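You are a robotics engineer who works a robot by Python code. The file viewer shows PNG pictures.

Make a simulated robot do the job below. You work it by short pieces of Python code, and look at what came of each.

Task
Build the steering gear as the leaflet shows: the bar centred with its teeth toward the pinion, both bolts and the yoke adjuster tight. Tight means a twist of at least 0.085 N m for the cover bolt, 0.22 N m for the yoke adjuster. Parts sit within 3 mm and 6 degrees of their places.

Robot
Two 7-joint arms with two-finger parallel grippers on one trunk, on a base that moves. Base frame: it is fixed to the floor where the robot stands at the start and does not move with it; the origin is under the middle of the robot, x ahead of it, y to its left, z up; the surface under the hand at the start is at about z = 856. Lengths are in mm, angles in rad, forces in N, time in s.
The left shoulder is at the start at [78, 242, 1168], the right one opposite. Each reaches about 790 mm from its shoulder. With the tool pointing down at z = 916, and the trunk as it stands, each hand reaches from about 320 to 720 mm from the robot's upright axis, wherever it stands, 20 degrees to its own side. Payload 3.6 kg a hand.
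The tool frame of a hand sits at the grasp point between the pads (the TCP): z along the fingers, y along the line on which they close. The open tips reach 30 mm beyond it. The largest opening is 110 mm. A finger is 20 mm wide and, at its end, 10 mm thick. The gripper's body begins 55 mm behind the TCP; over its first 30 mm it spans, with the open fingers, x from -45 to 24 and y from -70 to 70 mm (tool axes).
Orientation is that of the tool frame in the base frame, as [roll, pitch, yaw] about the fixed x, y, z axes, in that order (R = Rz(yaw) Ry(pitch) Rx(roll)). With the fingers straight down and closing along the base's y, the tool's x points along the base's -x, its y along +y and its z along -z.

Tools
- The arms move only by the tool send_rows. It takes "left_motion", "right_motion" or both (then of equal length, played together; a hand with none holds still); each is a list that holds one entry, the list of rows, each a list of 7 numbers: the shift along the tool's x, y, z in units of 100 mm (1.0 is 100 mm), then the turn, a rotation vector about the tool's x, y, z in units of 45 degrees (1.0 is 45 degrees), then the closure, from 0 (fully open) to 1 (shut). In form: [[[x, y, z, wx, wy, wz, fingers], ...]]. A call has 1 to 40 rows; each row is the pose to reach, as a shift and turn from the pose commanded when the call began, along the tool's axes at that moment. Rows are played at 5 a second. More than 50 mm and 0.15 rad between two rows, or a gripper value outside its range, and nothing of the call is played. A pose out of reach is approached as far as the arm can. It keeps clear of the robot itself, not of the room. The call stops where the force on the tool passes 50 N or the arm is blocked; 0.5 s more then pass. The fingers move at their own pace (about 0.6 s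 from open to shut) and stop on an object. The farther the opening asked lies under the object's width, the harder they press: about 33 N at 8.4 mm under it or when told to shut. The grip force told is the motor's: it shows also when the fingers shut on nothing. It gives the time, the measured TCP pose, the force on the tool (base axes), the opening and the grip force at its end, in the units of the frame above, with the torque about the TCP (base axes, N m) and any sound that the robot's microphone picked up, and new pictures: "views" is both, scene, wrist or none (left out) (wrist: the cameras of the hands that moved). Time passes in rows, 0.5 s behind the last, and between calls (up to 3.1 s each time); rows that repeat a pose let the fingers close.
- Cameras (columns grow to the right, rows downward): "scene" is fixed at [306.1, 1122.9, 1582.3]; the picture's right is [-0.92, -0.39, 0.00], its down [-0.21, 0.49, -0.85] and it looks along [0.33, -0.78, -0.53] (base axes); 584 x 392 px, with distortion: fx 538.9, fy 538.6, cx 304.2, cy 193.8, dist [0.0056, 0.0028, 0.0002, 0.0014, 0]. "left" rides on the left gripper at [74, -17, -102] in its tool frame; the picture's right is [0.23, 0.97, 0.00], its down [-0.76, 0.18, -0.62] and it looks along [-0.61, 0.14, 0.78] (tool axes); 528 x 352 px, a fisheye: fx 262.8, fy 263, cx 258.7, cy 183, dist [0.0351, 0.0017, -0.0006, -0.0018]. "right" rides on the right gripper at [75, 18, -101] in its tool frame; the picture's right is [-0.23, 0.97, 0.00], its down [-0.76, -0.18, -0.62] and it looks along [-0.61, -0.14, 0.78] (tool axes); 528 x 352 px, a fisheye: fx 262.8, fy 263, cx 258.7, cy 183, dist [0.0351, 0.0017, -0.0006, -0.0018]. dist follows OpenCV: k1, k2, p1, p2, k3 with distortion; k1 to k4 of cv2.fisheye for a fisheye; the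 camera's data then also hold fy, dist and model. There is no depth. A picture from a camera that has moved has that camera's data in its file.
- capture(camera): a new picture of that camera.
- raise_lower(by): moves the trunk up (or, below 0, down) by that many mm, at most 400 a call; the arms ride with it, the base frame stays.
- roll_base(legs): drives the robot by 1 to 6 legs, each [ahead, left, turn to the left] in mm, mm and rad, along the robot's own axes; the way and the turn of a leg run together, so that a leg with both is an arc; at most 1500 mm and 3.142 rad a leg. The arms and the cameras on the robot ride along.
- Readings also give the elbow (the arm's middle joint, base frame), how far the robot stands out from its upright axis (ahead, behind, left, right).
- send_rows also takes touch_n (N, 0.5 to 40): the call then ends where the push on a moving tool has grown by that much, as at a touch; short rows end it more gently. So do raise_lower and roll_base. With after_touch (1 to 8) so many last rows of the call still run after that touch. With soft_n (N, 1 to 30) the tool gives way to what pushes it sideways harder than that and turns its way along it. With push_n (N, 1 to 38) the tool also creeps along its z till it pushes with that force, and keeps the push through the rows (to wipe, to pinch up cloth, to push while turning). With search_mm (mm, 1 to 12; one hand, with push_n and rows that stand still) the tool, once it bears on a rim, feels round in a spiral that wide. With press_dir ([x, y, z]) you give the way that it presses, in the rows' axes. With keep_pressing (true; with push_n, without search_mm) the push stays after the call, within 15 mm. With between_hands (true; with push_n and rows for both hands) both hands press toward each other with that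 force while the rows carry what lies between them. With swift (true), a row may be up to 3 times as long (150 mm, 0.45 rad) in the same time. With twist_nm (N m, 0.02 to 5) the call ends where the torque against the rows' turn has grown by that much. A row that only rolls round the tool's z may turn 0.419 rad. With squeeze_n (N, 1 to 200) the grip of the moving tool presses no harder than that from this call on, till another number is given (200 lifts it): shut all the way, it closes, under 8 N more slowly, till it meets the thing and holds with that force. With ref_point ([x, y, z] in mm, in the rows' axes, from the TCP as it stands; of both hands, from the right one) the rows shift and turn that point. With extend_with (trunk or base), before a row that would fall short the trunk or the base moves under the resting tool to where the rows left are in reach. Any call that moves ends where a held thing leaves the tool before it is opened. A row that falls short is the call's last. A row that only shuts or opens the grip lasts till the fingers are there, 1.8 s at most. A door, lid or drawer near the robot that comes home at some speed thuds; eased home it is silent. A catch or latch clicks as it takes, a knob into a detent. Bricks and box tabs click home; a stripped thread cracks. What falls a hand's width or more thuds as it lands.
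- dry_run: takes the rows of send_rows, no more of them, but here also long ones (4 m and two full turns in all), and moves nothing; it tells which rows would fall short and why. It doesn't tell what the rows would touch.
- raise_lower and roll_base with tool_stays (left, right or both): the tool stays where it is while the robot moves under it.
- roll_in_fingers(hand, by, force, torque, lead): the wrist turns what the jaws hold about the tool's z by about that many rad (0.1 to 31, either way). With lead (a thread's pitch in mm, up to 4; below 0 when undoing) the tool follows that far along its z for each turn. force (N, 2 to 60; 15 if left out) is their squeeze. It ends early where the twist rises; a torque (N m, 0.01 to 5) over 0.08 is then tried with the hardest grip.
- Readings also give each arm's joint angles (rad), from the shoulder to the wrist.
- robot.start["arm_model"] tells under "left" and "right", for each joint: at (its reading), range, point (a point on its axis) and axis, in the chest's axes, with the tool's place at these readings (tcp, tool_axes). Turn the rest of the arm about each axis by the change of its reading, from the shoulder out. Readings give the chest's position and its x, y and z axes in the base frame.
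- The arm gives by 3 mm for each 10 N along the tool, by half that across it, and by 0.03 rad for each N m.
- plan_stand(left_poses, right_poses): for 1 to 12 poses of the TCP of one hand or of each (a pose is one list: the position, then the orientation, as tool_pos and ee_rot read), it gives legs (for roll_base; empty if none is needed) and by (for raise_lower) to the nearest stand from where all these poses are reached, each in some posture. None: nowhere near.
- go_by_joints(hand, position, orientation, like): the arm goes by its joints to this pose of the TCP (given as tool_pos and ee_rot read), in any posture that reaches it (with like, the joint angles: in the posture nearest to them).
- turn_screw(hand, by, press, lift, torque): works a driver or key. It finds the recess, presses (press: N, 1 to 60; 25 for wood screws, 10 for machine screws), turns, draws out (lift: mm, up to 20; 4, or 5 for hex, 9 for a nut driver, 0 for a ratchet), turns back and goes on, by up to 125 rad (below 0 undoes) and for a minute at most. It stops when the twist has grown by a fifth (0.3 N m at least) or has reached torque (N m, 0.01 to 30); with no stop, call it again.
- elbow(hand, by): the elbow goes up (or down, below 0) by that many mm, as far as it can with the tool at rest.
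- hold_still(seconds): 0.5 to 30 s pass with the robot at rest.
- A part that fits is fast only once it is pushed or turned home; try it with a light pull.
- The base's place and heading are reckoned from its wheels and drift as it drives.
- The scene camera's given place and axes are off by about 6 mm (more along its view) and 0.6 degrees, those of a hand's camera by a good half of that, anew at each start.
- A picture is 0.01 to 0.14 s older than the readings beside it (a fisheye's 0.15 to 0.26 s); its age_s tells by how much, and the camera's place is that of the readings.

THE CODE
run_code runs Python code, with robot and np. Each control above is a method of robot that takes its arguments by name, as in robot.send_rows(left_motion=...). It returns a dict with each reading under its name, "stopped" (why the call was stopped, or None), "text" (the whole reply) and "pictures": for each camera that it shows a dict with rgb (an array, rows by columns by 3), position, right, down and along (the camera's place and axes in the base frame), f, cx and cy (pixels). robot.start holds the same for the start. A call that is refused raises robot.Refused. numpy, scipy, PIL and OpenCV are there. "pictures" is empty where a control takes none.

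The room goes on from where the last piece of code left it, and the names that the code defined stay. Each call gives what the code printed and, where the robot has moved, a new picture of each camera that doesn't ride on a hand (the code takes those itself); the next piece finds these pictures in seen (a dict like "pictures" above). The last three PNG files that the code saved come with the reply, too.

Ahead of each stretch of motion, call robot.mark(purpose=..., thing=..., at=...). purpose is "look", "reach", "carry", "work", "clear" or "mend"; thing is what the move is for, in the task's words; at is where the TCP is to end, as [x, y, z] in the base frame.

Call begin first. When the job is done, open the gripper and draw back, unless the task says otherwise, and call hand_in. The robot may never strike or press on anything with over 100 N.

Request:
begin()

```text
The code runs in /workdir/runs/start0.
time_s: 0.0
left_tool_pos: [409.5, 190.6, 1176.4]
left_ee_rot: [3.142, 0.001, 3.141]
left_force: [-0.7, 0.1, 0.3]
left_torque: [-0.02, -0.01, 0.01]
left_width: 110.0
left_finger_force: 0.1
left_joint angles: [2.379, 0.78, -1.703, 1.934, 2.841, -2.121, 1.89]
left_elbow: [272.6, 437.9, 1310.8]
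right_tool_pos: [478.9, -134.5, 1203.2]
right_ee_rot: [-3.141, -0.001, 3.141]
right_force: [0.6, -0.3, -1.0]
right_torque: [0.04, -0.01, 0.0]
right_width: 110.1
right_finger_force: 0.0
right_joint angles: [2.403, 0.49, -1.798, 1.541, -1.705, 2.094, -2.836]
right_elbow: [309.0, -363.2, 1338.0]
trunk travel left (down, up): [-284.0, 479.0]
robot x, y, heading: [1.9, -1.8, -0.003]
stands out: [534.0, 273.0, 506.0, 435.0]
chest position: [59.5, 0.5, 1171.0]
chest axes: [[0.9867, 0.0, -0.1627], [0.0, 1.0, 0.0], [0.1627, 0.0, 0.9867]]
at 0 s; pictures: scene
```

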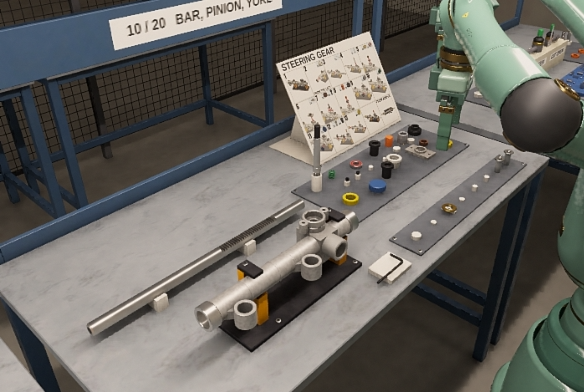

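```python
from PIL import Image
import cv2
print(robot.start.keys())
print(robot.start['text'])
print(robot.start['arm_model'])
P={}
for c in ['scene','left','right']:
    r=robot.capture(camera=c)
    p=r['pictures'][c]; P[c]=p
    print(c,{k:v for k,v in p.items() if k!='rgb'})
    Image.fromarray(p['rgb']).resize((p['rgb'].shape[1]*3,p['rgb'].shape[0]*3),Image.LANCZOS).save(f'{c}.png')
```

```text
dict_keys(['stopped', 'text', 'time_s', 'left_tool_pos', 'left_ee_rot', 'left_force', 'left_torque', 'left_width', 'left_finger_force', 'left_joint angles', 'left_elbow', 'right_tool_pos', 'right_ee_rot', 'right_force', 'right_torque', 'right_width', 'right_finger_force', 'right_joint angles', 'right_elbow', 'trunk travel left (down, up)', 'robot x, y, heading', 'stands out', 'chest position', 'chest axes', 'pictures', 'arm_model'])
time_s: 0.0
left_tool_pos: [409.5, 190.6, 1176.4]
left_ee_rot: [3.142, 0.001, 3.141]
left_force: [-0.7, 0.1, 0.3]
left_torque: [-0.02, -0.01, 0.01]
left_width: 110.0
left_finger_force: 0.1
left_joint angles: [2.379, 0.78, -1.703, 1.934, 2.841, -2.121, 1.89]
left_elbow: [272.6, 437.9, 1310.8]
right_tool_pos: [478.9, -134.5, 1203.2]
right_ee_rot: [-3.141, -0.001, 3.141]
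right_force: [0.6, -0.3, -1.0]
right_torque: [0.04, -0.01, 0.0]
right_width: 110.1
right_finger_force: 0.0
right_joint angles: [2.403, 0.49, -1.798, 1.541, -1.705, 2.094, -2.836]
right_elbow: [309.0, -363.2, 1338.0]
trunk travel left (down, up): [-284.0, 479.0]
robot x, y, heading: [1.9, -1.8, -0.003]
stands out: [534.0, 273.0, 506.0, 435.0]
chest position: [59.5, 0.5, 1171.0]
chest axes: [[0.9867, 0.0, -0.1627], [0.0, 1.0, 0.0], [0.1627, 0.0, 0.9867]]
{'left': {'at': [2.37906, 0.78086, -1.70379, 1.934, 2.84157, -2.11988, 1.89089], 'range': [[-1.15192, 2.96706], [-0.40143, 2.56563], [-2.56563, 2.56563], [0.03491, 2.51327], [-2.86234, 2.86234], [-2.86234, 2.86234], [-3.00197, 3.00197]], 'point': [[19.3, 173.6, 0.2], [19.3, 241.7, 0.2], [65.2, 307.5, 48.3], [189.1, 440.8, 172.6], [242.2, 368.9, 209.6], [313.8, 191.1, 249.5], [322.8, 191.1, 195.3]], 'axis': [[0.0, -1.0, 0.0], [-0.7235, 0.0, 0.6903], [-0.4903, -0.7039, -0.5139], [0.6527, 0.0943, -0.7518], [-0.3657, 0.9082, -0.2036], [-0.8926, 0.2719, 0.3596], [-0.1628, 0.0002, 0.9867]], 'slides': [False, False, False, False, False, False, False], 'tcp': [344.7, 191.1, 62.1], 'tool_axes': [[-0.9867, -0.0009, -0.1628], [-0.0008, 1.0, -0.0003], [0.1628, -0.0002, -0.9867]]}, 'right': {'at': [2.40245, 0.49044, -1.79769, 1.54078, -1.70484, 2.0944, -2.83686], 'range': [[-1.15192, 2.96706], [-0.40143, 2.56563], [-2.56563, 2.56563], [0.03491, 2.51327], [-2.86234, 2.86234], [-2.86234, 2.86234], [-3.00197, 3.00197]], 'point': [[19.3, -173.7, 0.2], [19.3, -241.8, 0.2], [74.9, -285.8, 61.2], [218.5, -363.7, 209.2], [280.8, -300.3, 247.1], [377.3, -134.8, 287.8], [386.3, -134.8, 233.5]], 'axis': [[0.0, -1.0, 0.0], [0.7394, 0.0, -0.6732], [0.5939, -0.4711, 0.6522], [-0.6492, 0.1984, 0.7343], [0.493, 0.8449, 0.2076], [-0.1755, 0.8259, -0.5358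], [0.1624, 0.0, -0.9867]], 'slides': [False, False, False, False, False, False, False], 'tcp': [408.2, -134.8, 100.3], 'tool_axes': [[-0.9867, -0.0004, -0.1624], [-0.0004, 1.0, -0.0001], [0.1624, 0.0, -0.9867]]}}
scene {'position': array([ 306.1, 1122.9, 1582.3]), 'right': array([-0.9193, -0.3935,  0.    ]), 'down': array([-0.209 ,  0.4883, -0.8473]), 'along': array([ 0.3334, -0.779 , -0.5311]), 'f': 538.9, 'cx': 304.2, 'cy': 193.8, 'fy': 538.6, 'dist': array([0.0056, 0.0028, 0.0002, 0.0014, 0.    ]), 'model': 'radial', 'age_s': 0.074}
left {'position': array([ 336.4,  172.9, 1277.4]), 'right': array([-2.272e-01,  9.738e-01, -1.000e-04]), 'down': array([0.7618, 0.1777, 0.6229]), 'along': array([ 0.6066,  0.1415, -0.7823]), 'f': 262.8, 'cx': 258.7, 'cy': 183.0, 'fy': 263.0, 'dist': array([ 0.0351,  0.0017, -0.0006, -0.0018]), 'model': 'fisheye', 'age_s': 0.154}
right {'position': array([ 403.1, -118.7, 1302.5]), 'right': array([2.255e-01, 9.742e-01, 5.000e-04]), 'down': array([ 0.7627, -0.1768,  0.6221]), 'along': array([ 0.6061, -0.14  , -0.7829]), 'f': 262.8, 'cx': 258.7, 'cy': 183.0, 'fy': 263.0, 'dist': array([ 0.0351,  0.0017, -0.0006, -0.0018]), 'model': 'fisheye', 'age_s': 0.183}
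at 0 s; pictures: scene.png, left.png, right.png
```

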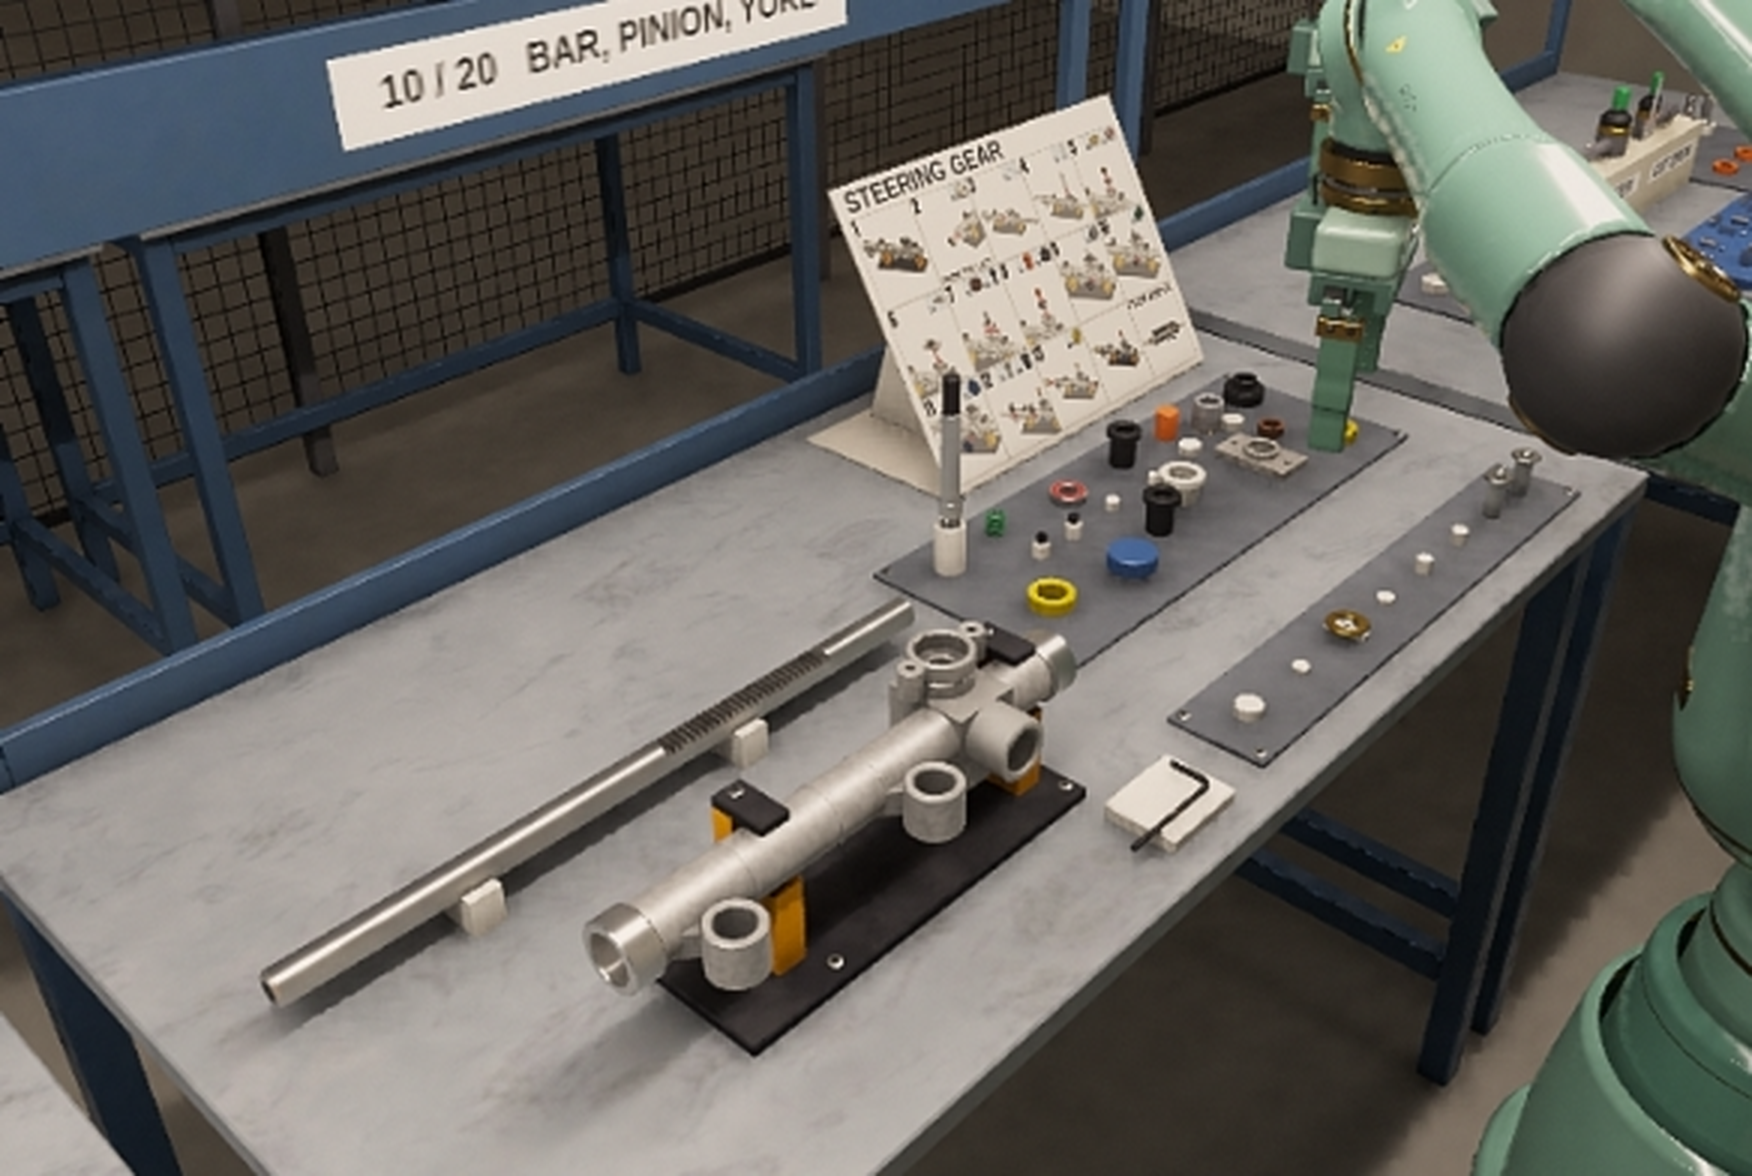

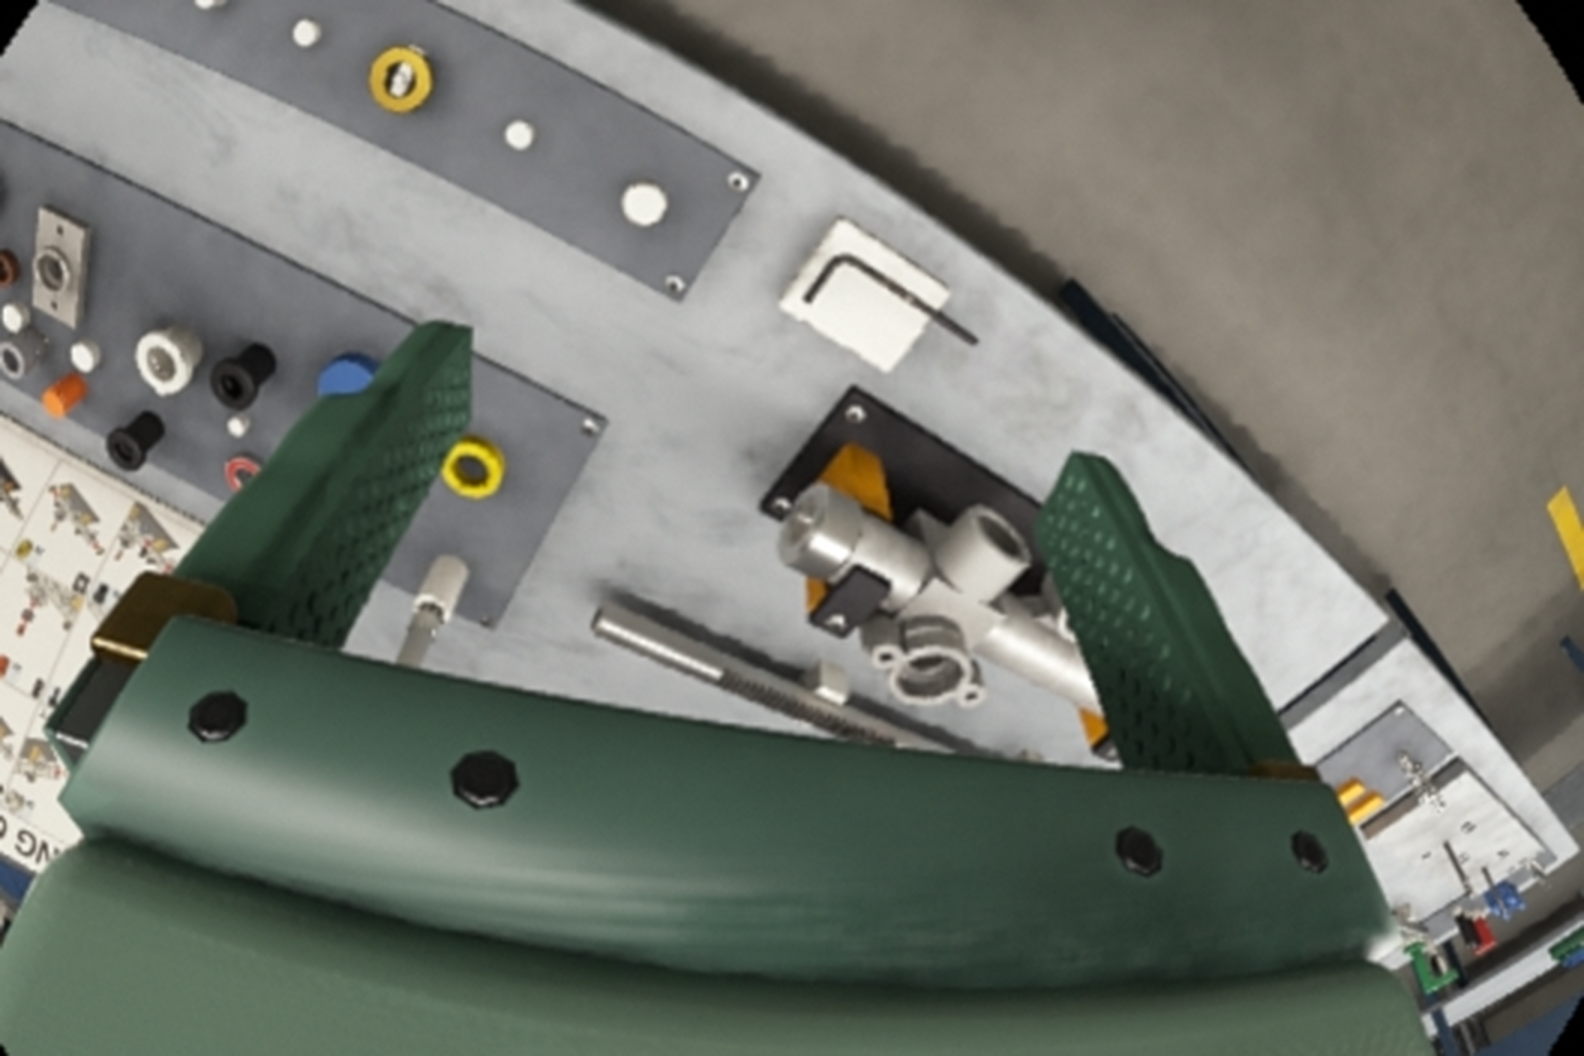

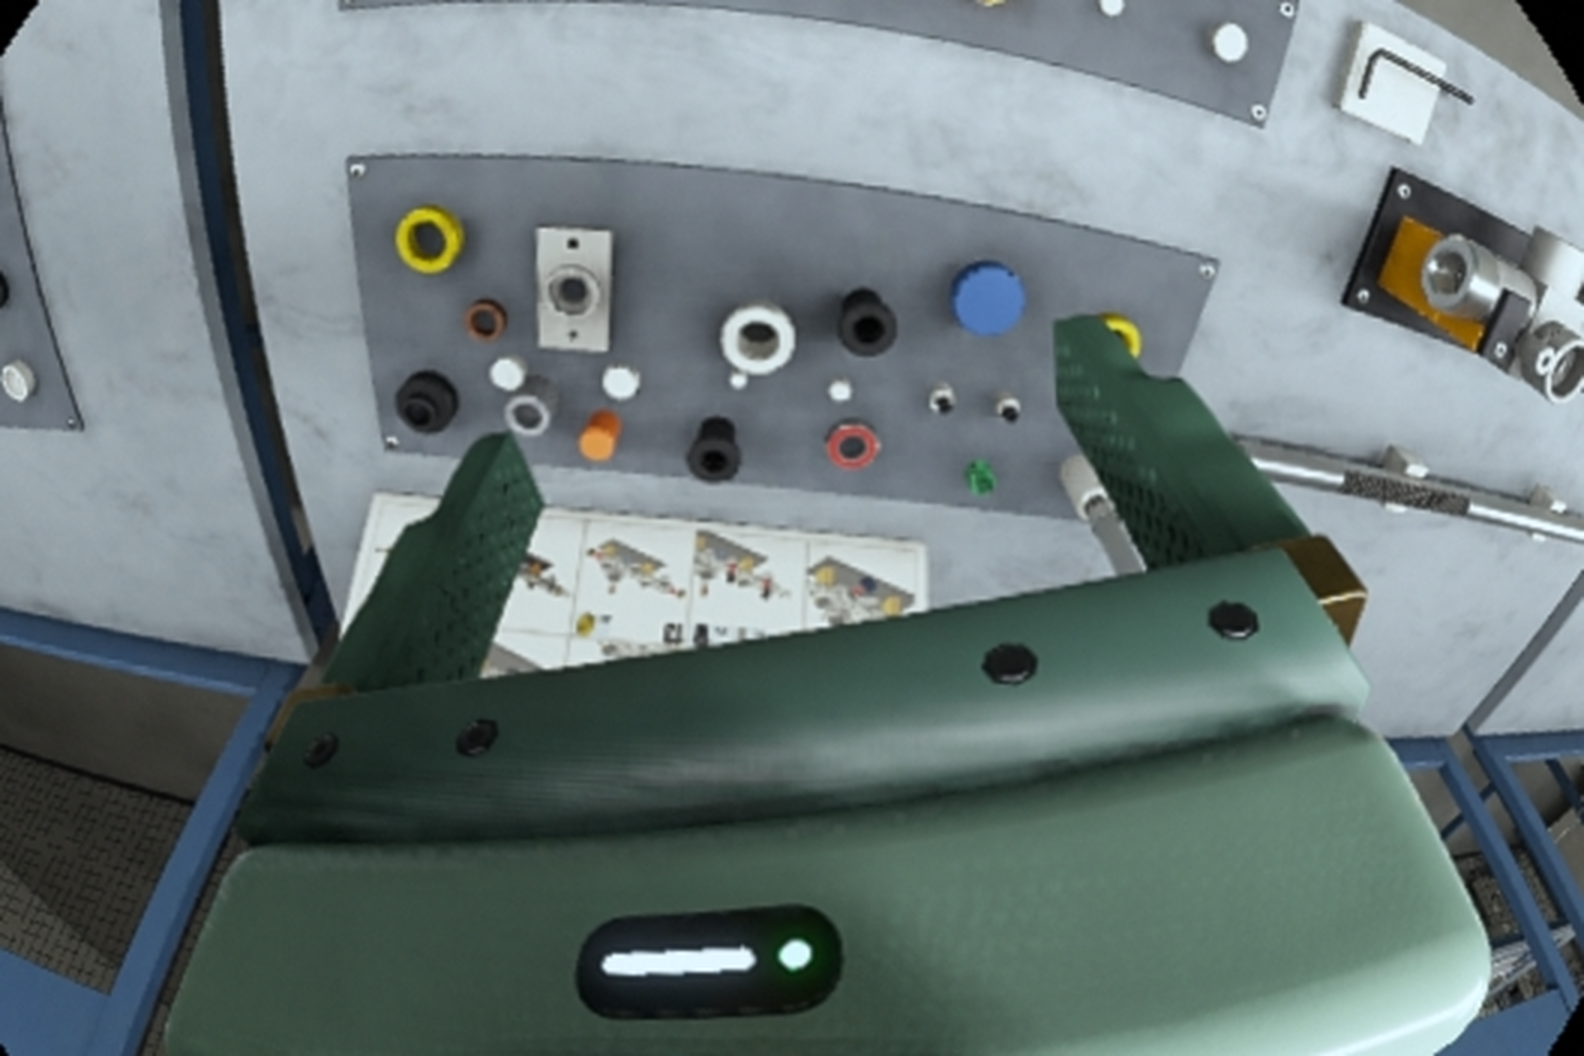

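```python
lib = r'''
import numpy as np, cv2
from PIL import Image, ImageDraw
from scipy.spatial.transform import Rotation as Rot
from scipy.optimize import least_squares
np.set_printoptions(precision=2,suppress=True,linewidth=160)
def Rcam(p):
    M=np.array([p['right'],p['down'],p['along']],float).T
    u,s,vt=np.linalg.svd(M); return u@vt
def proj(p,X):
    X=np.atleast_2d(np.array(X,float)); c=(X-p['position'])@Rcam(p)
    d=p['dist']
    if p['model']=='fisheye':
        r=np.hypot(c[:,0],c[:,1])+1e-12; th=np.arctan2(r,c[:,2])
        td=th*(1+d[0]*th**2+d[1]*th**4+d[2]*th**6+d[3]*th**8)
        x=c[:,0]/r*td;y=c[:,1]/r*td
    else:
        a=c[:,0]/c[:,2];b=c[:,1]/c[:,2];r2=a*a+b*b
        k=1+d[0]*r2+d[1]*r2*r2+d[4]*r2**3
        x=a*k+2*d[2]*a*b+d[3]*(r2+2*a*a); y=b*k+d[2]*(r2+2*b*b)+2*d[3]*a*b
    return np.stack([p['f']*x+p['cx'],p['fy']*y+p['cy']],1)
def ray(p,uv):
    uv=np.atleast_2d(np.array(uv,float))
    x=(uv[:,0]-p['cx'])/p['f'];y=(uv[:,1]-p['cy'])/p['fy'];d=p['dist']
    if p['model']=='fisheye':
        td=np.hypot(x,y)+1e-12;th=td.copy()
        for i in range(20): th=td/(1+d[0]*th**2+d[1]*th**4+d[2]*th**6+d[3]*th**8)
        c=np.stack([x/td*np.sin(th),y/td*np.sin(th),np.cos(th)],1)
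    else:
        a,b=x.copy(),y.copy()
        for i in range(20):
            r2=a*a+b*b;k=1+d[0]*r2+d[1]*r2*r2+d[4]*r2**3
            a,b=(x-2*d[2]*a*b-d[3]*(r2+2*a*a))/k,(y-d[2]*(r2+2*b*b)-2*d[3]*a*b)/k
        c=np.stack([a,b,np.ones_like(a)],1);c/=np.linalg.norm(c,axis=1)[:,None]
    return c@Rcam(p).T
def onz(p,uv,z):
    r=ray(p,uv);t=(z-p['position'][2])/r[:,2]
    return (p['position']+r*t[:,None]).squeeze()
def onplane(p,uv,p0,n):
    r=ray(p,uv);n=np.array(n,float);t=((np.array(p0)-p['position'])@n)/(r@n)
    return (p['position']+r*t[:,None]).squeeze()
def tri(*obs):
    A=np.zeros((3,3));b=np.zeros(3)
    for p,uv in obs:
        r=ray(p,uv)[0];M=np.eye(3)-np.outer(r,r);A+=M;b+=M@p['position']
    X=np.linalg.solve(A,b)
    return X,[round(float(np.linalg.norm(proj(p,X)[0]-uv)),1) for p,uv in obs]
def s3(u,v,s=3): return ((u+.5)/s-.5,(v+.5)/s-.5)
def big(p,name,s=3,box=None,rot=0,grid=0):
    im=p['rgb'] if isinstance(p,dict) else p
    if box is None: box=(0,0,im.shape[1],im.shape[0])
    x0,y0,x1,y1=box
    I=Image.fromarray(im).crop(box).resize((int((x1-x0)*s),int((y1-y0)*s)),Image.LANCZOS)
    if grid:
        D=ImageDraw.Draw(I)
        for x in range((x0//grid+1)*grid,x1,grid):
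            D.line([((x-x0+.5)*s,0),((x-x0+.5)*s,8)],fill=(255,0,0));D.text(((x-x0+.5)*s+2,8),str(x),fill=(255,0,0))
        for y in range((y0//grid+1)*grid,y1,grid):
            D.line([(0,(y-y0+.5)*s),(8,(y-y0+.5)*s)],fill=(255,0,0));D.text((10,(y-y0+.5)*s-5),str(y),fill=(255,0,0))
    if rot: I=I.rotate(rot,expand=True)
    I.save(name); return I
def warp(p,o,ex,ey,w,h,s=4):
    # plane picture: origin o (top left), axes ex, ey (unit), w x h mm, s px/mm
    U,V=np.meshgrid((np.arange(int(w*s))+.5)/s,(np.arange(int(h*s))+.5)/s)
    X=np.array(o,float)+U.reshape(-1,1)*np.array(ex,float)+V.reshape(-1,1)*np.array(ey,float)
    uv=proj(p,X).astype(np.float32)
    return cv2.remap(p['rgb'],uv[:,0].reshape(U.shape),uv[:,1].reshape(U.shape),cv2.INTER_CUBIC)
def RR(e): return Rot.from_euler('xyz',e).as_matrix()
def EE(R): return Rot.from_matrix(R).as_euler('xyz')
def Rax(ax,deg):
    ax=np.array(ax,float);return Rot.from_rotvec(ax/np.linalg.norm(ax)*np.radians(deg)).as_matrix()
RD=np.diag([-1.,1,-1])
def Rdown(yaw): return Rax([0,0,1],yaw)@RD
'''
open('lib.py','w').write(lib); exec(lib)
S0,L0,R0=P['scene'],P['left'],P['right']
for n,uv in dict(leafBL=(945,492),leafBR=(1203,360),leafFootL=(808,440),trayA=(875,575),trayB=(1405,435),t2a=(1170,718),t2b=(1262,765),t2c=(1578,492),plateA=(755,1053),plateB=(1085,795),tableC=(1645,478),tabE=(905,1172)).items():
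    print(n,onz(S0,s3(*uv),856))
print(tri((S0,s3(1051,593)),(L0,s3(472,467))))
print(tri((S0,s3(1132,552)),(R0,s3(988,299))))
print(tri((S0,s3(1248,704)),(L0,s3(644,204)),(R0,s3(1230,43))))
print(tri((S0,s3(1261,753)),(L0,s3(738,181)),(R0,s3(1287,9))))
print(tri((S0,s3(1066,786)),(L0,s3(855,413)),(R0,s3(1404,190))))
print('pinion bore',tri((S0,s3(943,650)),(L0,s3(927,676)),(R0,s3(1561,372))))
big(S0,'a.png',10,(265,20,410,170))
```

```text
leafBL [797.47 -99.2  856.  ]
leafBR [ 652.58 -482.72  856.  ]
leafFootL [ 961.54 -144.2   856.  ]
trayA [796.95  59.7  856.  ]
trayB [ 423.76 -385.72  856.  ]
t2a [511.4  157.56 856.  ]
t2b [435.85 185.98 856.  ]
t2c [ 258.51 -329.6   856.  ]
plateA [644.92 564.32 856.  ]
plateB [541.83 267.86 856.  ]
tableC [ 202.88 -383.    856.  ]
tabE [532.88 605.14 856.  ]
(array([643.96,  36.53, 858.75]), [1.7, 2.1])
(array([591.86, -33.58, 871.01]), [3.2, 4.5])
(array([452.89, 128.26, 863.11]), [3.5, 2.9, 1.7])
(array([432.78, 173.47, 855.77]), [3.2, 3.1, 1.0])
(array([550.41, 269.78, 858.55]), [2.7, 1.4, 1.6])
pinion bore (array([626.73, 321.99, 986.61]), [1.6, 2.3, 3.0])
at 0 s; pictures: a.png
```

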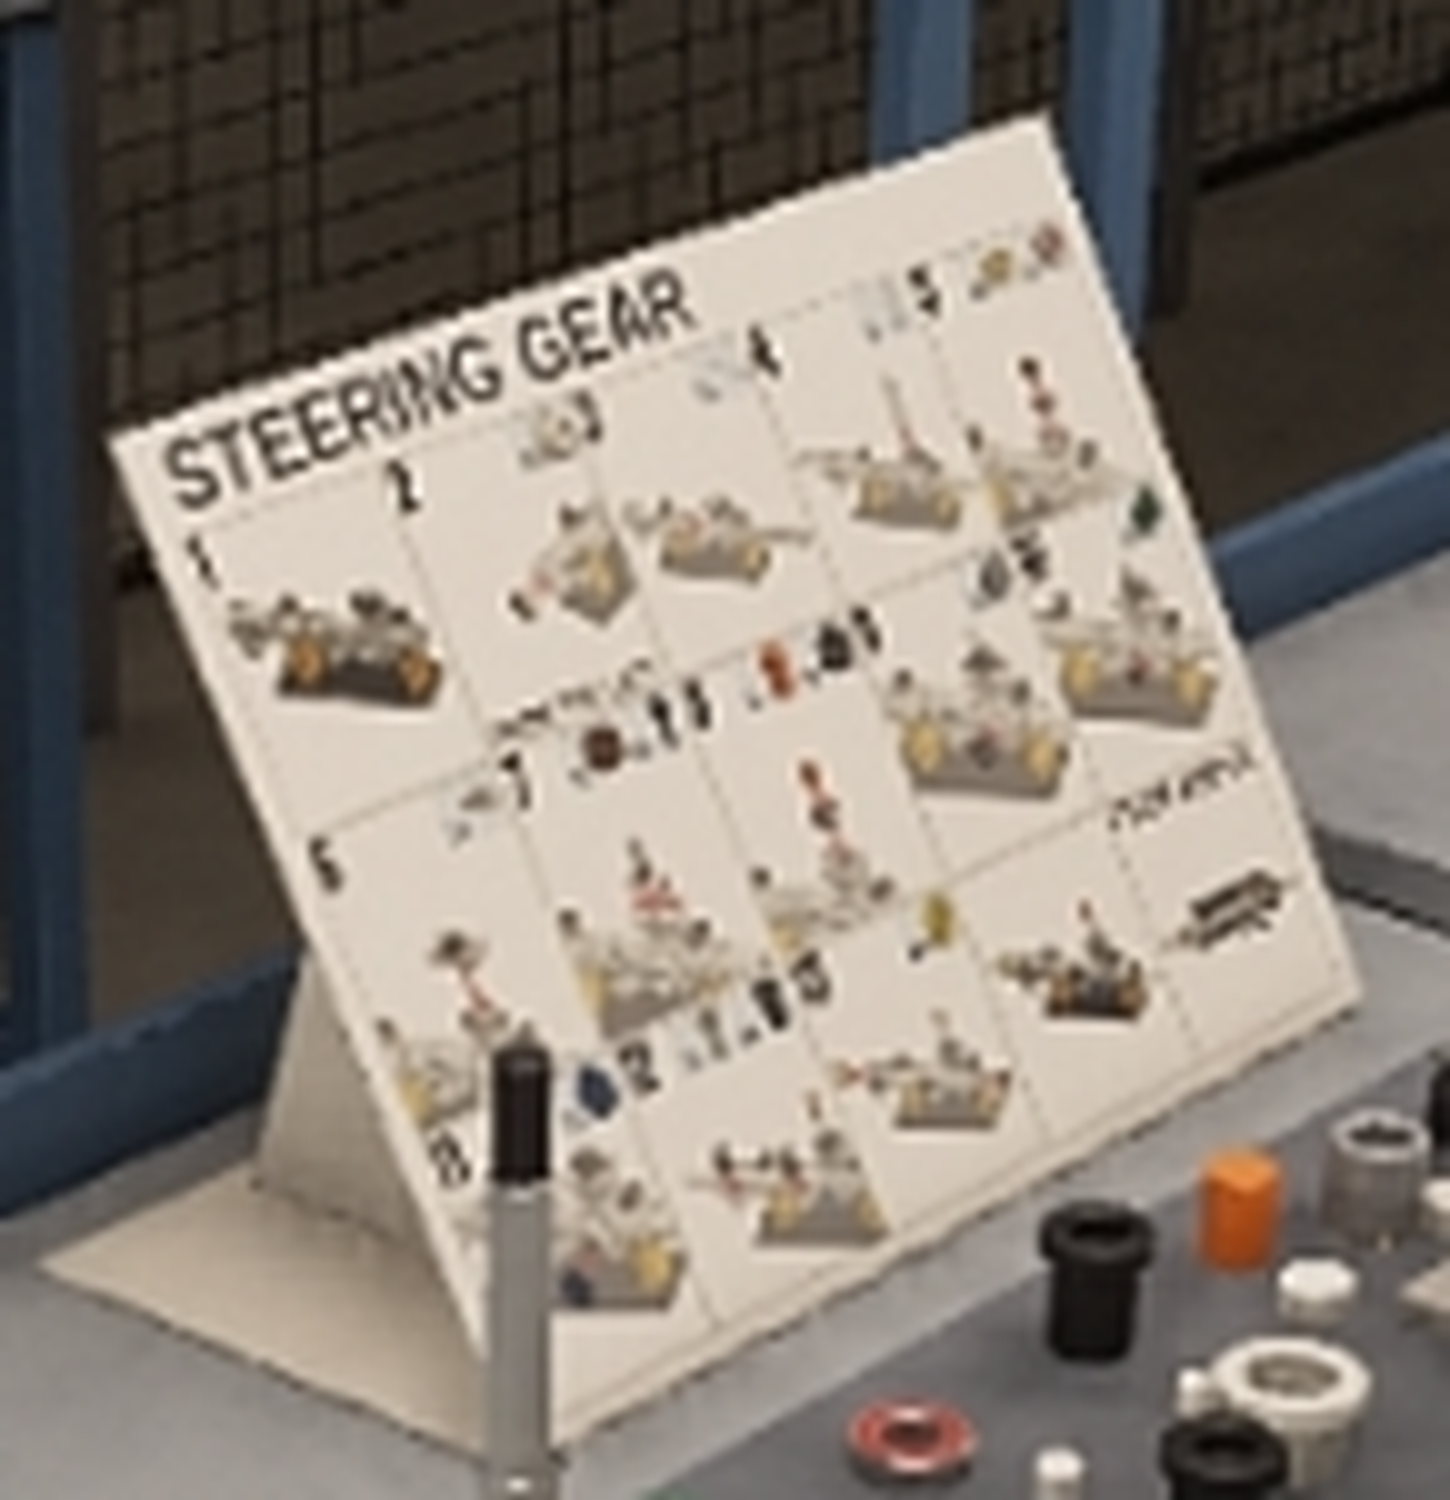

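```python
lib2 = r'''
STATE={}
CMD={}
def upd(r):
    STATE.update({k:v for k,v in r.items() if k not in('pictures','text')}); return r
def pose(h):
    return np.array(STATE[h+'_tool_pos'],float),RR(STATE[h+'_ee_rot'])
def rep(r,hs=('left','right')):
    print('t',r.get('time_s'),'stopped:',r.get('stopped'))
    for h in hs:
        print(' ',h,r[h+'_tool_pos'],np.round(np.degrees(r[h+'_ee_rot']),1),'F',r[h+'_force'],'T',r[h+'_torque'],'w',r[h+'_width'],'gf',r[h+'_finger_force'],'q',np.round(r[h+'_joint angles'],2))
    known=set(robot.start.keys())
    ex={k:v for k,v in r.items() if k not in known}
    if ex: print('  extra',ex)
    for ln in r['text'].split('\n'):
        if ln.split(':')[0] not in known and ln.split(':')[0] not in ex: print('  >',ln)
def clo(w): return float(np.clip(1-w/110.,0,1))
def rows_from(p0,R0,seq):
    out=[]
    for p,R,g in seq:
        out.append([*(R0.T@(p-p0)/100),*(Rot.from_matrix(R0.T@R).as_rotvec()/(np.pi/4)),g])
    return [[float(x) for x in r] for r in out]
CAMT={'left':np.array([74,-17,-102.]),'right':np.array([75,18,-101.])}
'''
open('lib2.py','w').write(lib2); exec(lib2)
upd(robot.start)
BL=onz(S0,s3(945,492),856);BR=onz(S0,s3(1203,360),856)
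ev=(BL-BR)/np.linalg.norm(BL-BR); eu=np.cross(ev,[0,0,1]);print(eu,ev)
def f(x):
    d=x[0]*(np.cos(x[1])*eu+np.sin(x[1])*np.array([0,0,1]))
    return np.r_[proj(S0,BL+d)[0]-s3(830,190),proj(S0,BR+d)[0]-s3(1108,96)]
s=least_squares(f,[300,1]);print(s.x,np.degrees(s.x[1]),s.fun)
lh,la=s.x; lup=np.cos(la)*eu+np.sin(la)*np.array([0,0,1]); ln=np.cross(-ev,lup); print(lup,ln)
TL=BL+lh*lup; print(TL,BR+lh*lup)
Image.fromarray(warp(S0,TL,-ev,-lup,410,lh,3)).save('a.png')
# top views in table frame
for n,p in (('R',R0),('L',L0)):
    Image.fromarray(warp(p,np.array([0,0,856])+eu*900+ev*800,-ev,-eu,1150,700,1.4)).save(n+'.png')
```

```text
[ 0.94 -0.35  0.  ] [0.35 0.94 0.  ]
[294.11   1.04] 59.873141700108015 [-0.75 -0.37  0.76  0.5 ]
[ 0.47 -0.18  0.86] [-0.81  0.31  0.5 ]
[ 935.56 -151.37 1110.38] [ 790.68 -534.89 1110.38]
at 0 s; pictures: a.png, R.png, L.png
```

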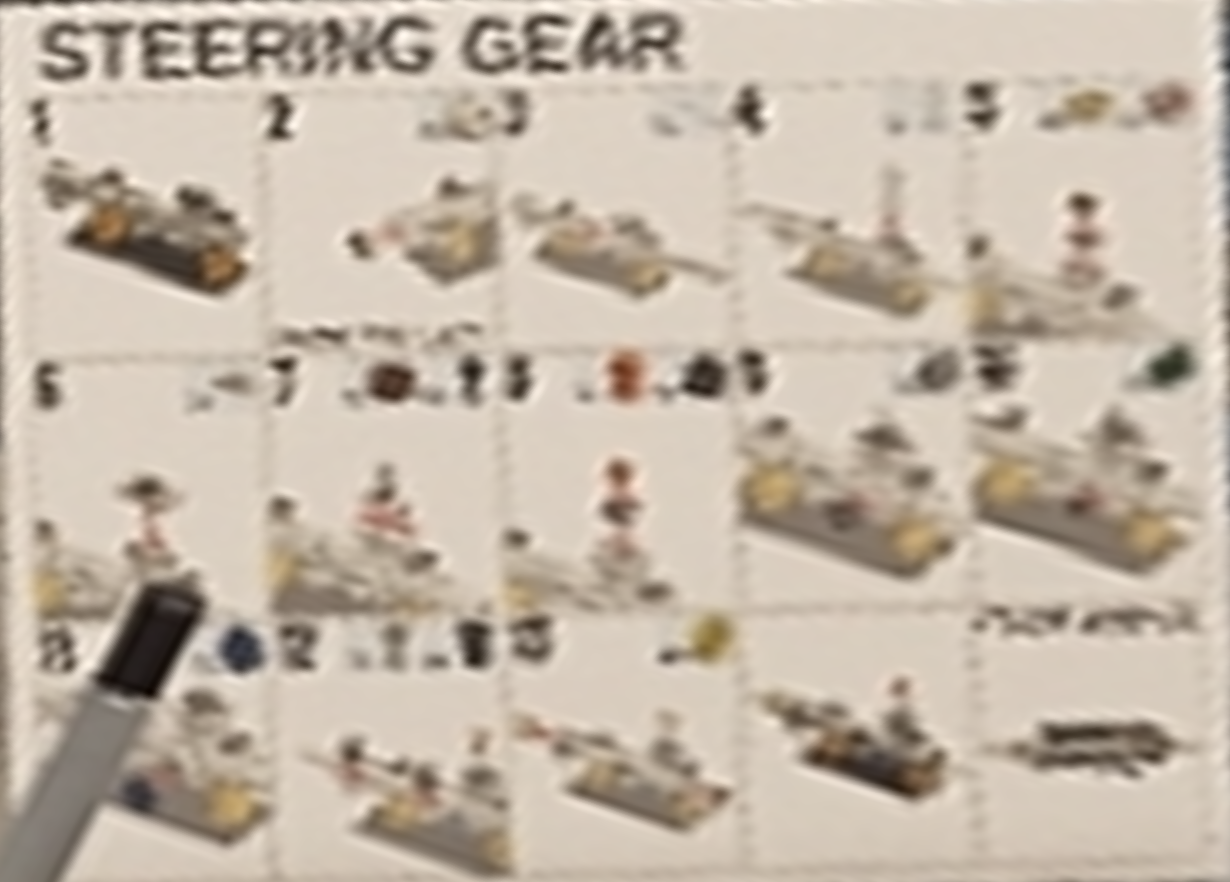

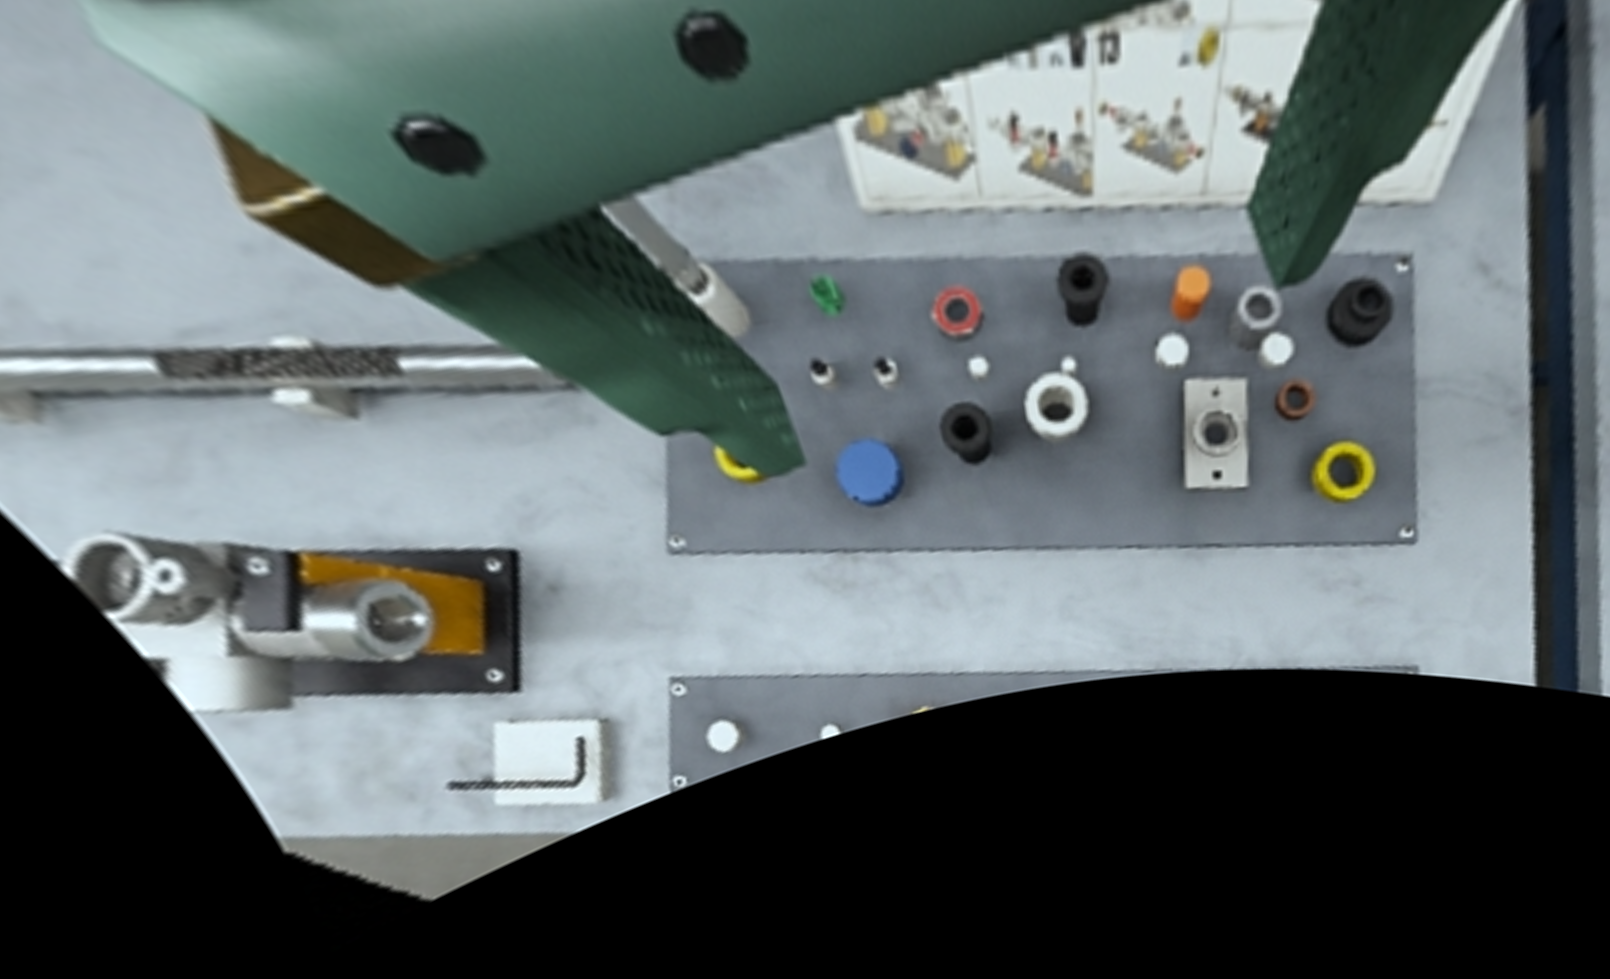

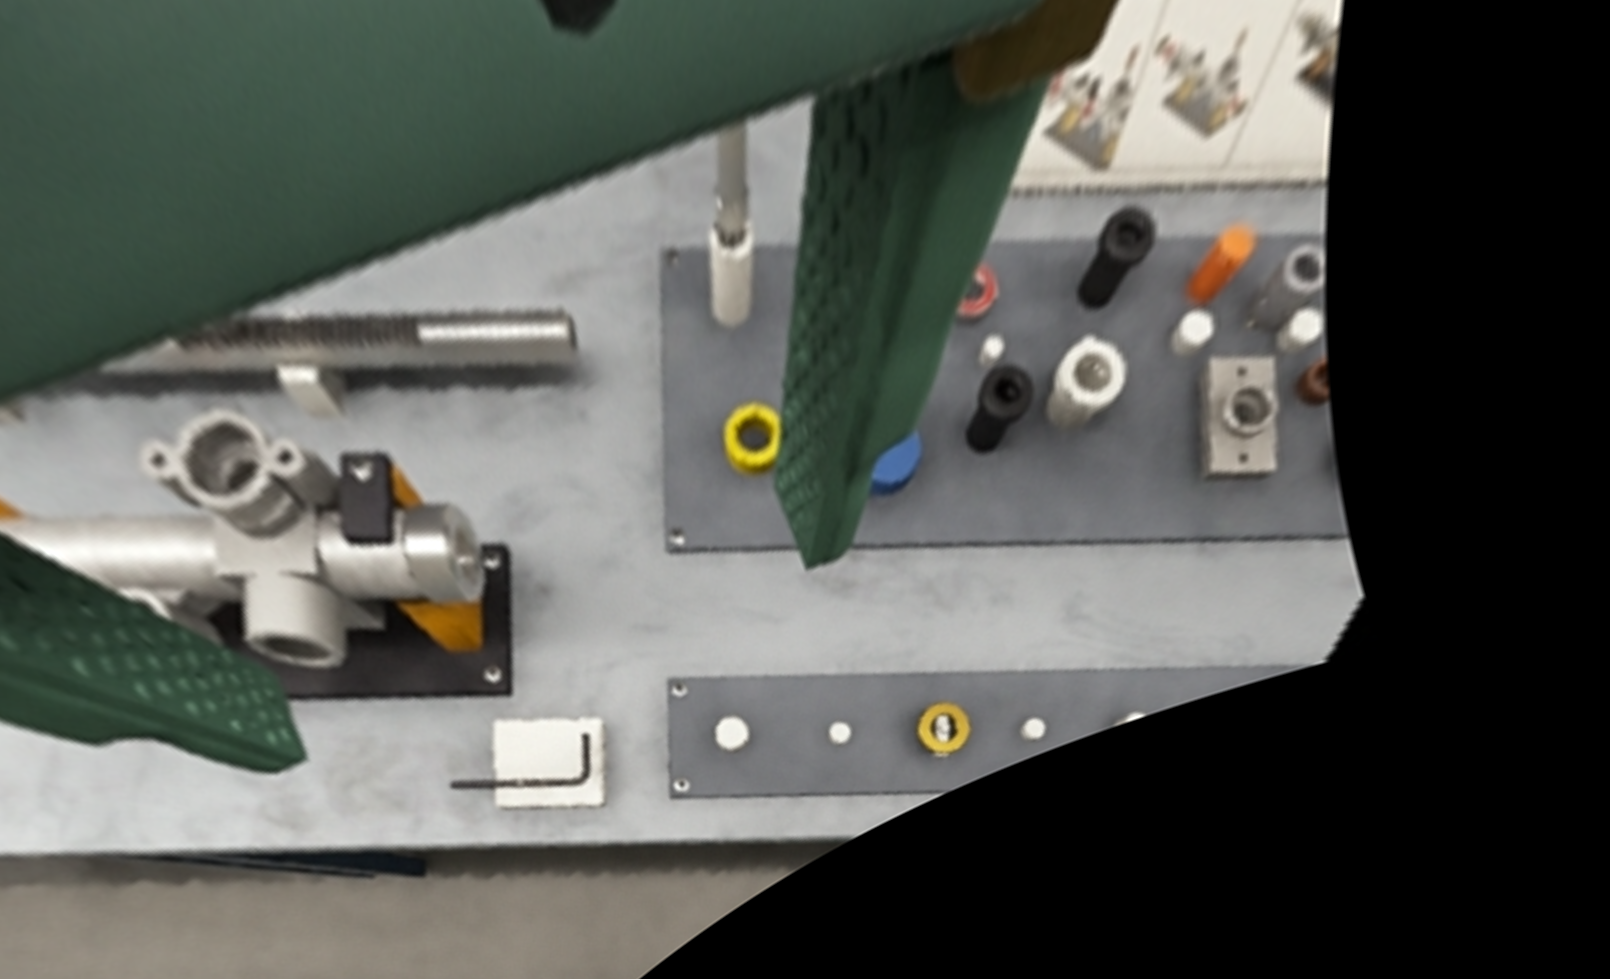

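```python
lib3 = r'''
from scipy.spatial.transform import Slerp
def path(p0,R0,g0,wps,v=42.,w=0.13,blend=True,ease=True):
    """wps: list of (p,R,g); g None keeps. Returns evenly timed poses along a corner-rounded path."""
    Ps=[np.array(p0,float)];Rs=[R0];Gs=[g0]
    for p,R,g in wps:
        Ps.append(Ps[-1] if p is None else np.array(p,float));Rs.append(Rs[-1] if R is None else R);Gs.append(Gs[-1] if g is None else g)
    T=[0.]
    for i in range(1,len(Ps)):
        a=Rot.from_matrix(Rs[i-1].T@Rs[i]).magnitude()
        T.append(T[-1]+max(np.linalg.norm(Ps[i]-Ps[i-1])/v,a/w,0.05))
    T=np.array(T);Ps=np.array(Ps);sl=Slerp(T,Rot.from_matrix(np.array(Rs)))
    e=1.5 if ease else 0.
    n=int(np.ceil(T[-1]+e))
    vv=np.ones(n)
    if ease and n>=3: vv[0]=0.5;vv[-1]=0.35
    if ease and n>=5: vv[-2]=0.75
    t=np.cumsum(vv)/vv.sum()*T[-1];t[-1]=T[-1]
    return [(np.array([np.interp(x,T,Ps[:,k]) for k in range(3)]),sl(x).as_matrix(),float(np.interp(x,T,Gs))) for x in t]
GR={'left':0.,'right':0.}
LOG=[]
def send(seqs,dry=False,quiet=False,**kw):
    n=max(len(s) for s in seqs.values())
    a={}
    for h,s in seqs.items():
        s=list(s)+[s[-1]]*(n-len(s))
        a[h+'_motion']=[rows_from(*pose(h),s)]
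    if dry:
        r=robot.dry_run(**a); print(r['text']); return r
    r=robot.send_rows(**a,**kw); upd(r); LOG.append({k:v for k,v in r.items() if k!='pictures'})
    for h,s in seqs.items(): GR[h]=s[-1][2]
    if not quiet: rep(r,tuple(seqs))
    return r
def go(h,wps,v=42.,w=0.13,dry=False,hold=0,ease=True,**kw):
    s=path(*pose(h),GR[h],wps,v,w,ease=ease)
    s=s+[s[-1]]*hold
    if dry:
        if len(s)>40: s=s[::-1][::int(np.ceil(len(s)/40))][::-1]
        return send({h:s},dry=True)
    while len(s)>40:
        r=send({h:s[:30]},quiet=True,**kw); s=s[30:]
        if r['stopped']: rep(r,(h,)); return r
    return send({h:s},**kw)
def go2(wl,wr,v=42.,w=0.13,dry=False,**kw):
    sl=path(*pose('left'),GR['left'],wl,v,w);sr=path(*pose('right'),GR['right'],wr,v,w)
    return send({'left':sl,'right':sr},dry=dry,**kw)
PICS=[]
def cap(c):
    r=robot.capture(camera=c);p=r['pictures'][c]
    if c in('left','right'):
        p['tcp'],p['Rt']=pose(c);p['w']=STATE[c+'_width']
    p['cam']=c;p['id']=len(PICS);PICS.append(p);return p
def mark(purpose,thing,at): robot.mark(purpose=purpose,thing=thing,at=[float(x) for x in at])
Z=np.array([0,0,1.])
def Rzx(z,x):
    z=np.array(z,float);z/=np.linalg.norm(z);x=np.array(x,float);x=x-z*(x@z);x/=np.linalg.norm(x)
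    return np.array([x,np.cross(z,x),z]).T
'''
open('lib3.py','w').write(lib3); exec(lib3)
for c,p in (('scene',S0),('left',L0),('right',R0)):
    if c!='scene': p['tcp'],p['Rt']=pose(c);p['w']=110
    p['cam']=c;p['id']=len(PICS);PICS.append(p)
def leafpose(a,b,d=205,pitch=38):
    c=TL-ev*a-lup*b+ln*d
    z=np.cos(np.radians(pitch))*(-Z)+np.sin(np.radians(pitch))*eu
    R=Rzx(z,-eu)
    return c-R@CAMT['right'],R
for a,b in ((125,112),(295,112),(295,215),(125,215)):
    p,R=leafpose(a,b);print(p,(p+R[:,2]*30-TL)@ln)
    go('right',[(p,R,None)],dry=True)
```

```text
[ 780.02 -245.48 1082.99] 55.48909926265161
every row is in reach
[ 719.95 -404.51 1082.99] 55.48909926265149
every row is in reach
[ 671.59 -386.24  993.9 ] 55.48909926265158
every row is in reach
[ 731.66 -227.21  993.9 ] 55.48909926265169
every row is in reach
at 0 s; pictures: scene
```

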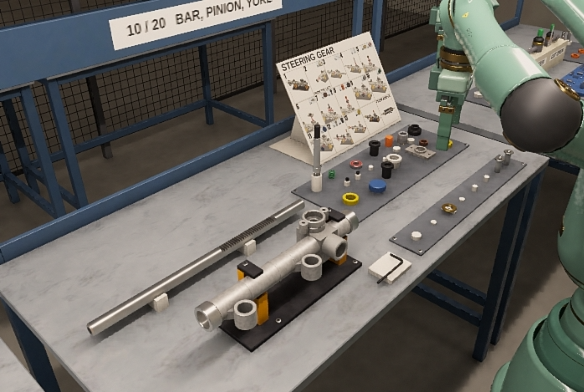

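```python
p,R=leafpose(125,112)
mark('look','leaflet',p)
r=go('right',[(p,R,None)],hold=1)
A1=cap('right');big(A1,'a.png',3,rot=180)
Image.fromarray(warp(A1,TL,-ev,-lup,300,230,5)).save('b.png')
```

```text
t 3.3 stopped: None
  right [779.8, -246.1, 1083.1] [-179.9   38.2  159.3] F [-0.1, -0.5, -0.3] T [-0.02, -0.01, 0.02] w 110.1 gf 0.0 q [ 1.91  0.17 -1.86  0.51 -2.07  1.29 -2.72]
  extra {"right joints allow a turn about the tool's z of": [5.76, -0.175]}
at 3 s; pictures: scene, a.png, b.png
```

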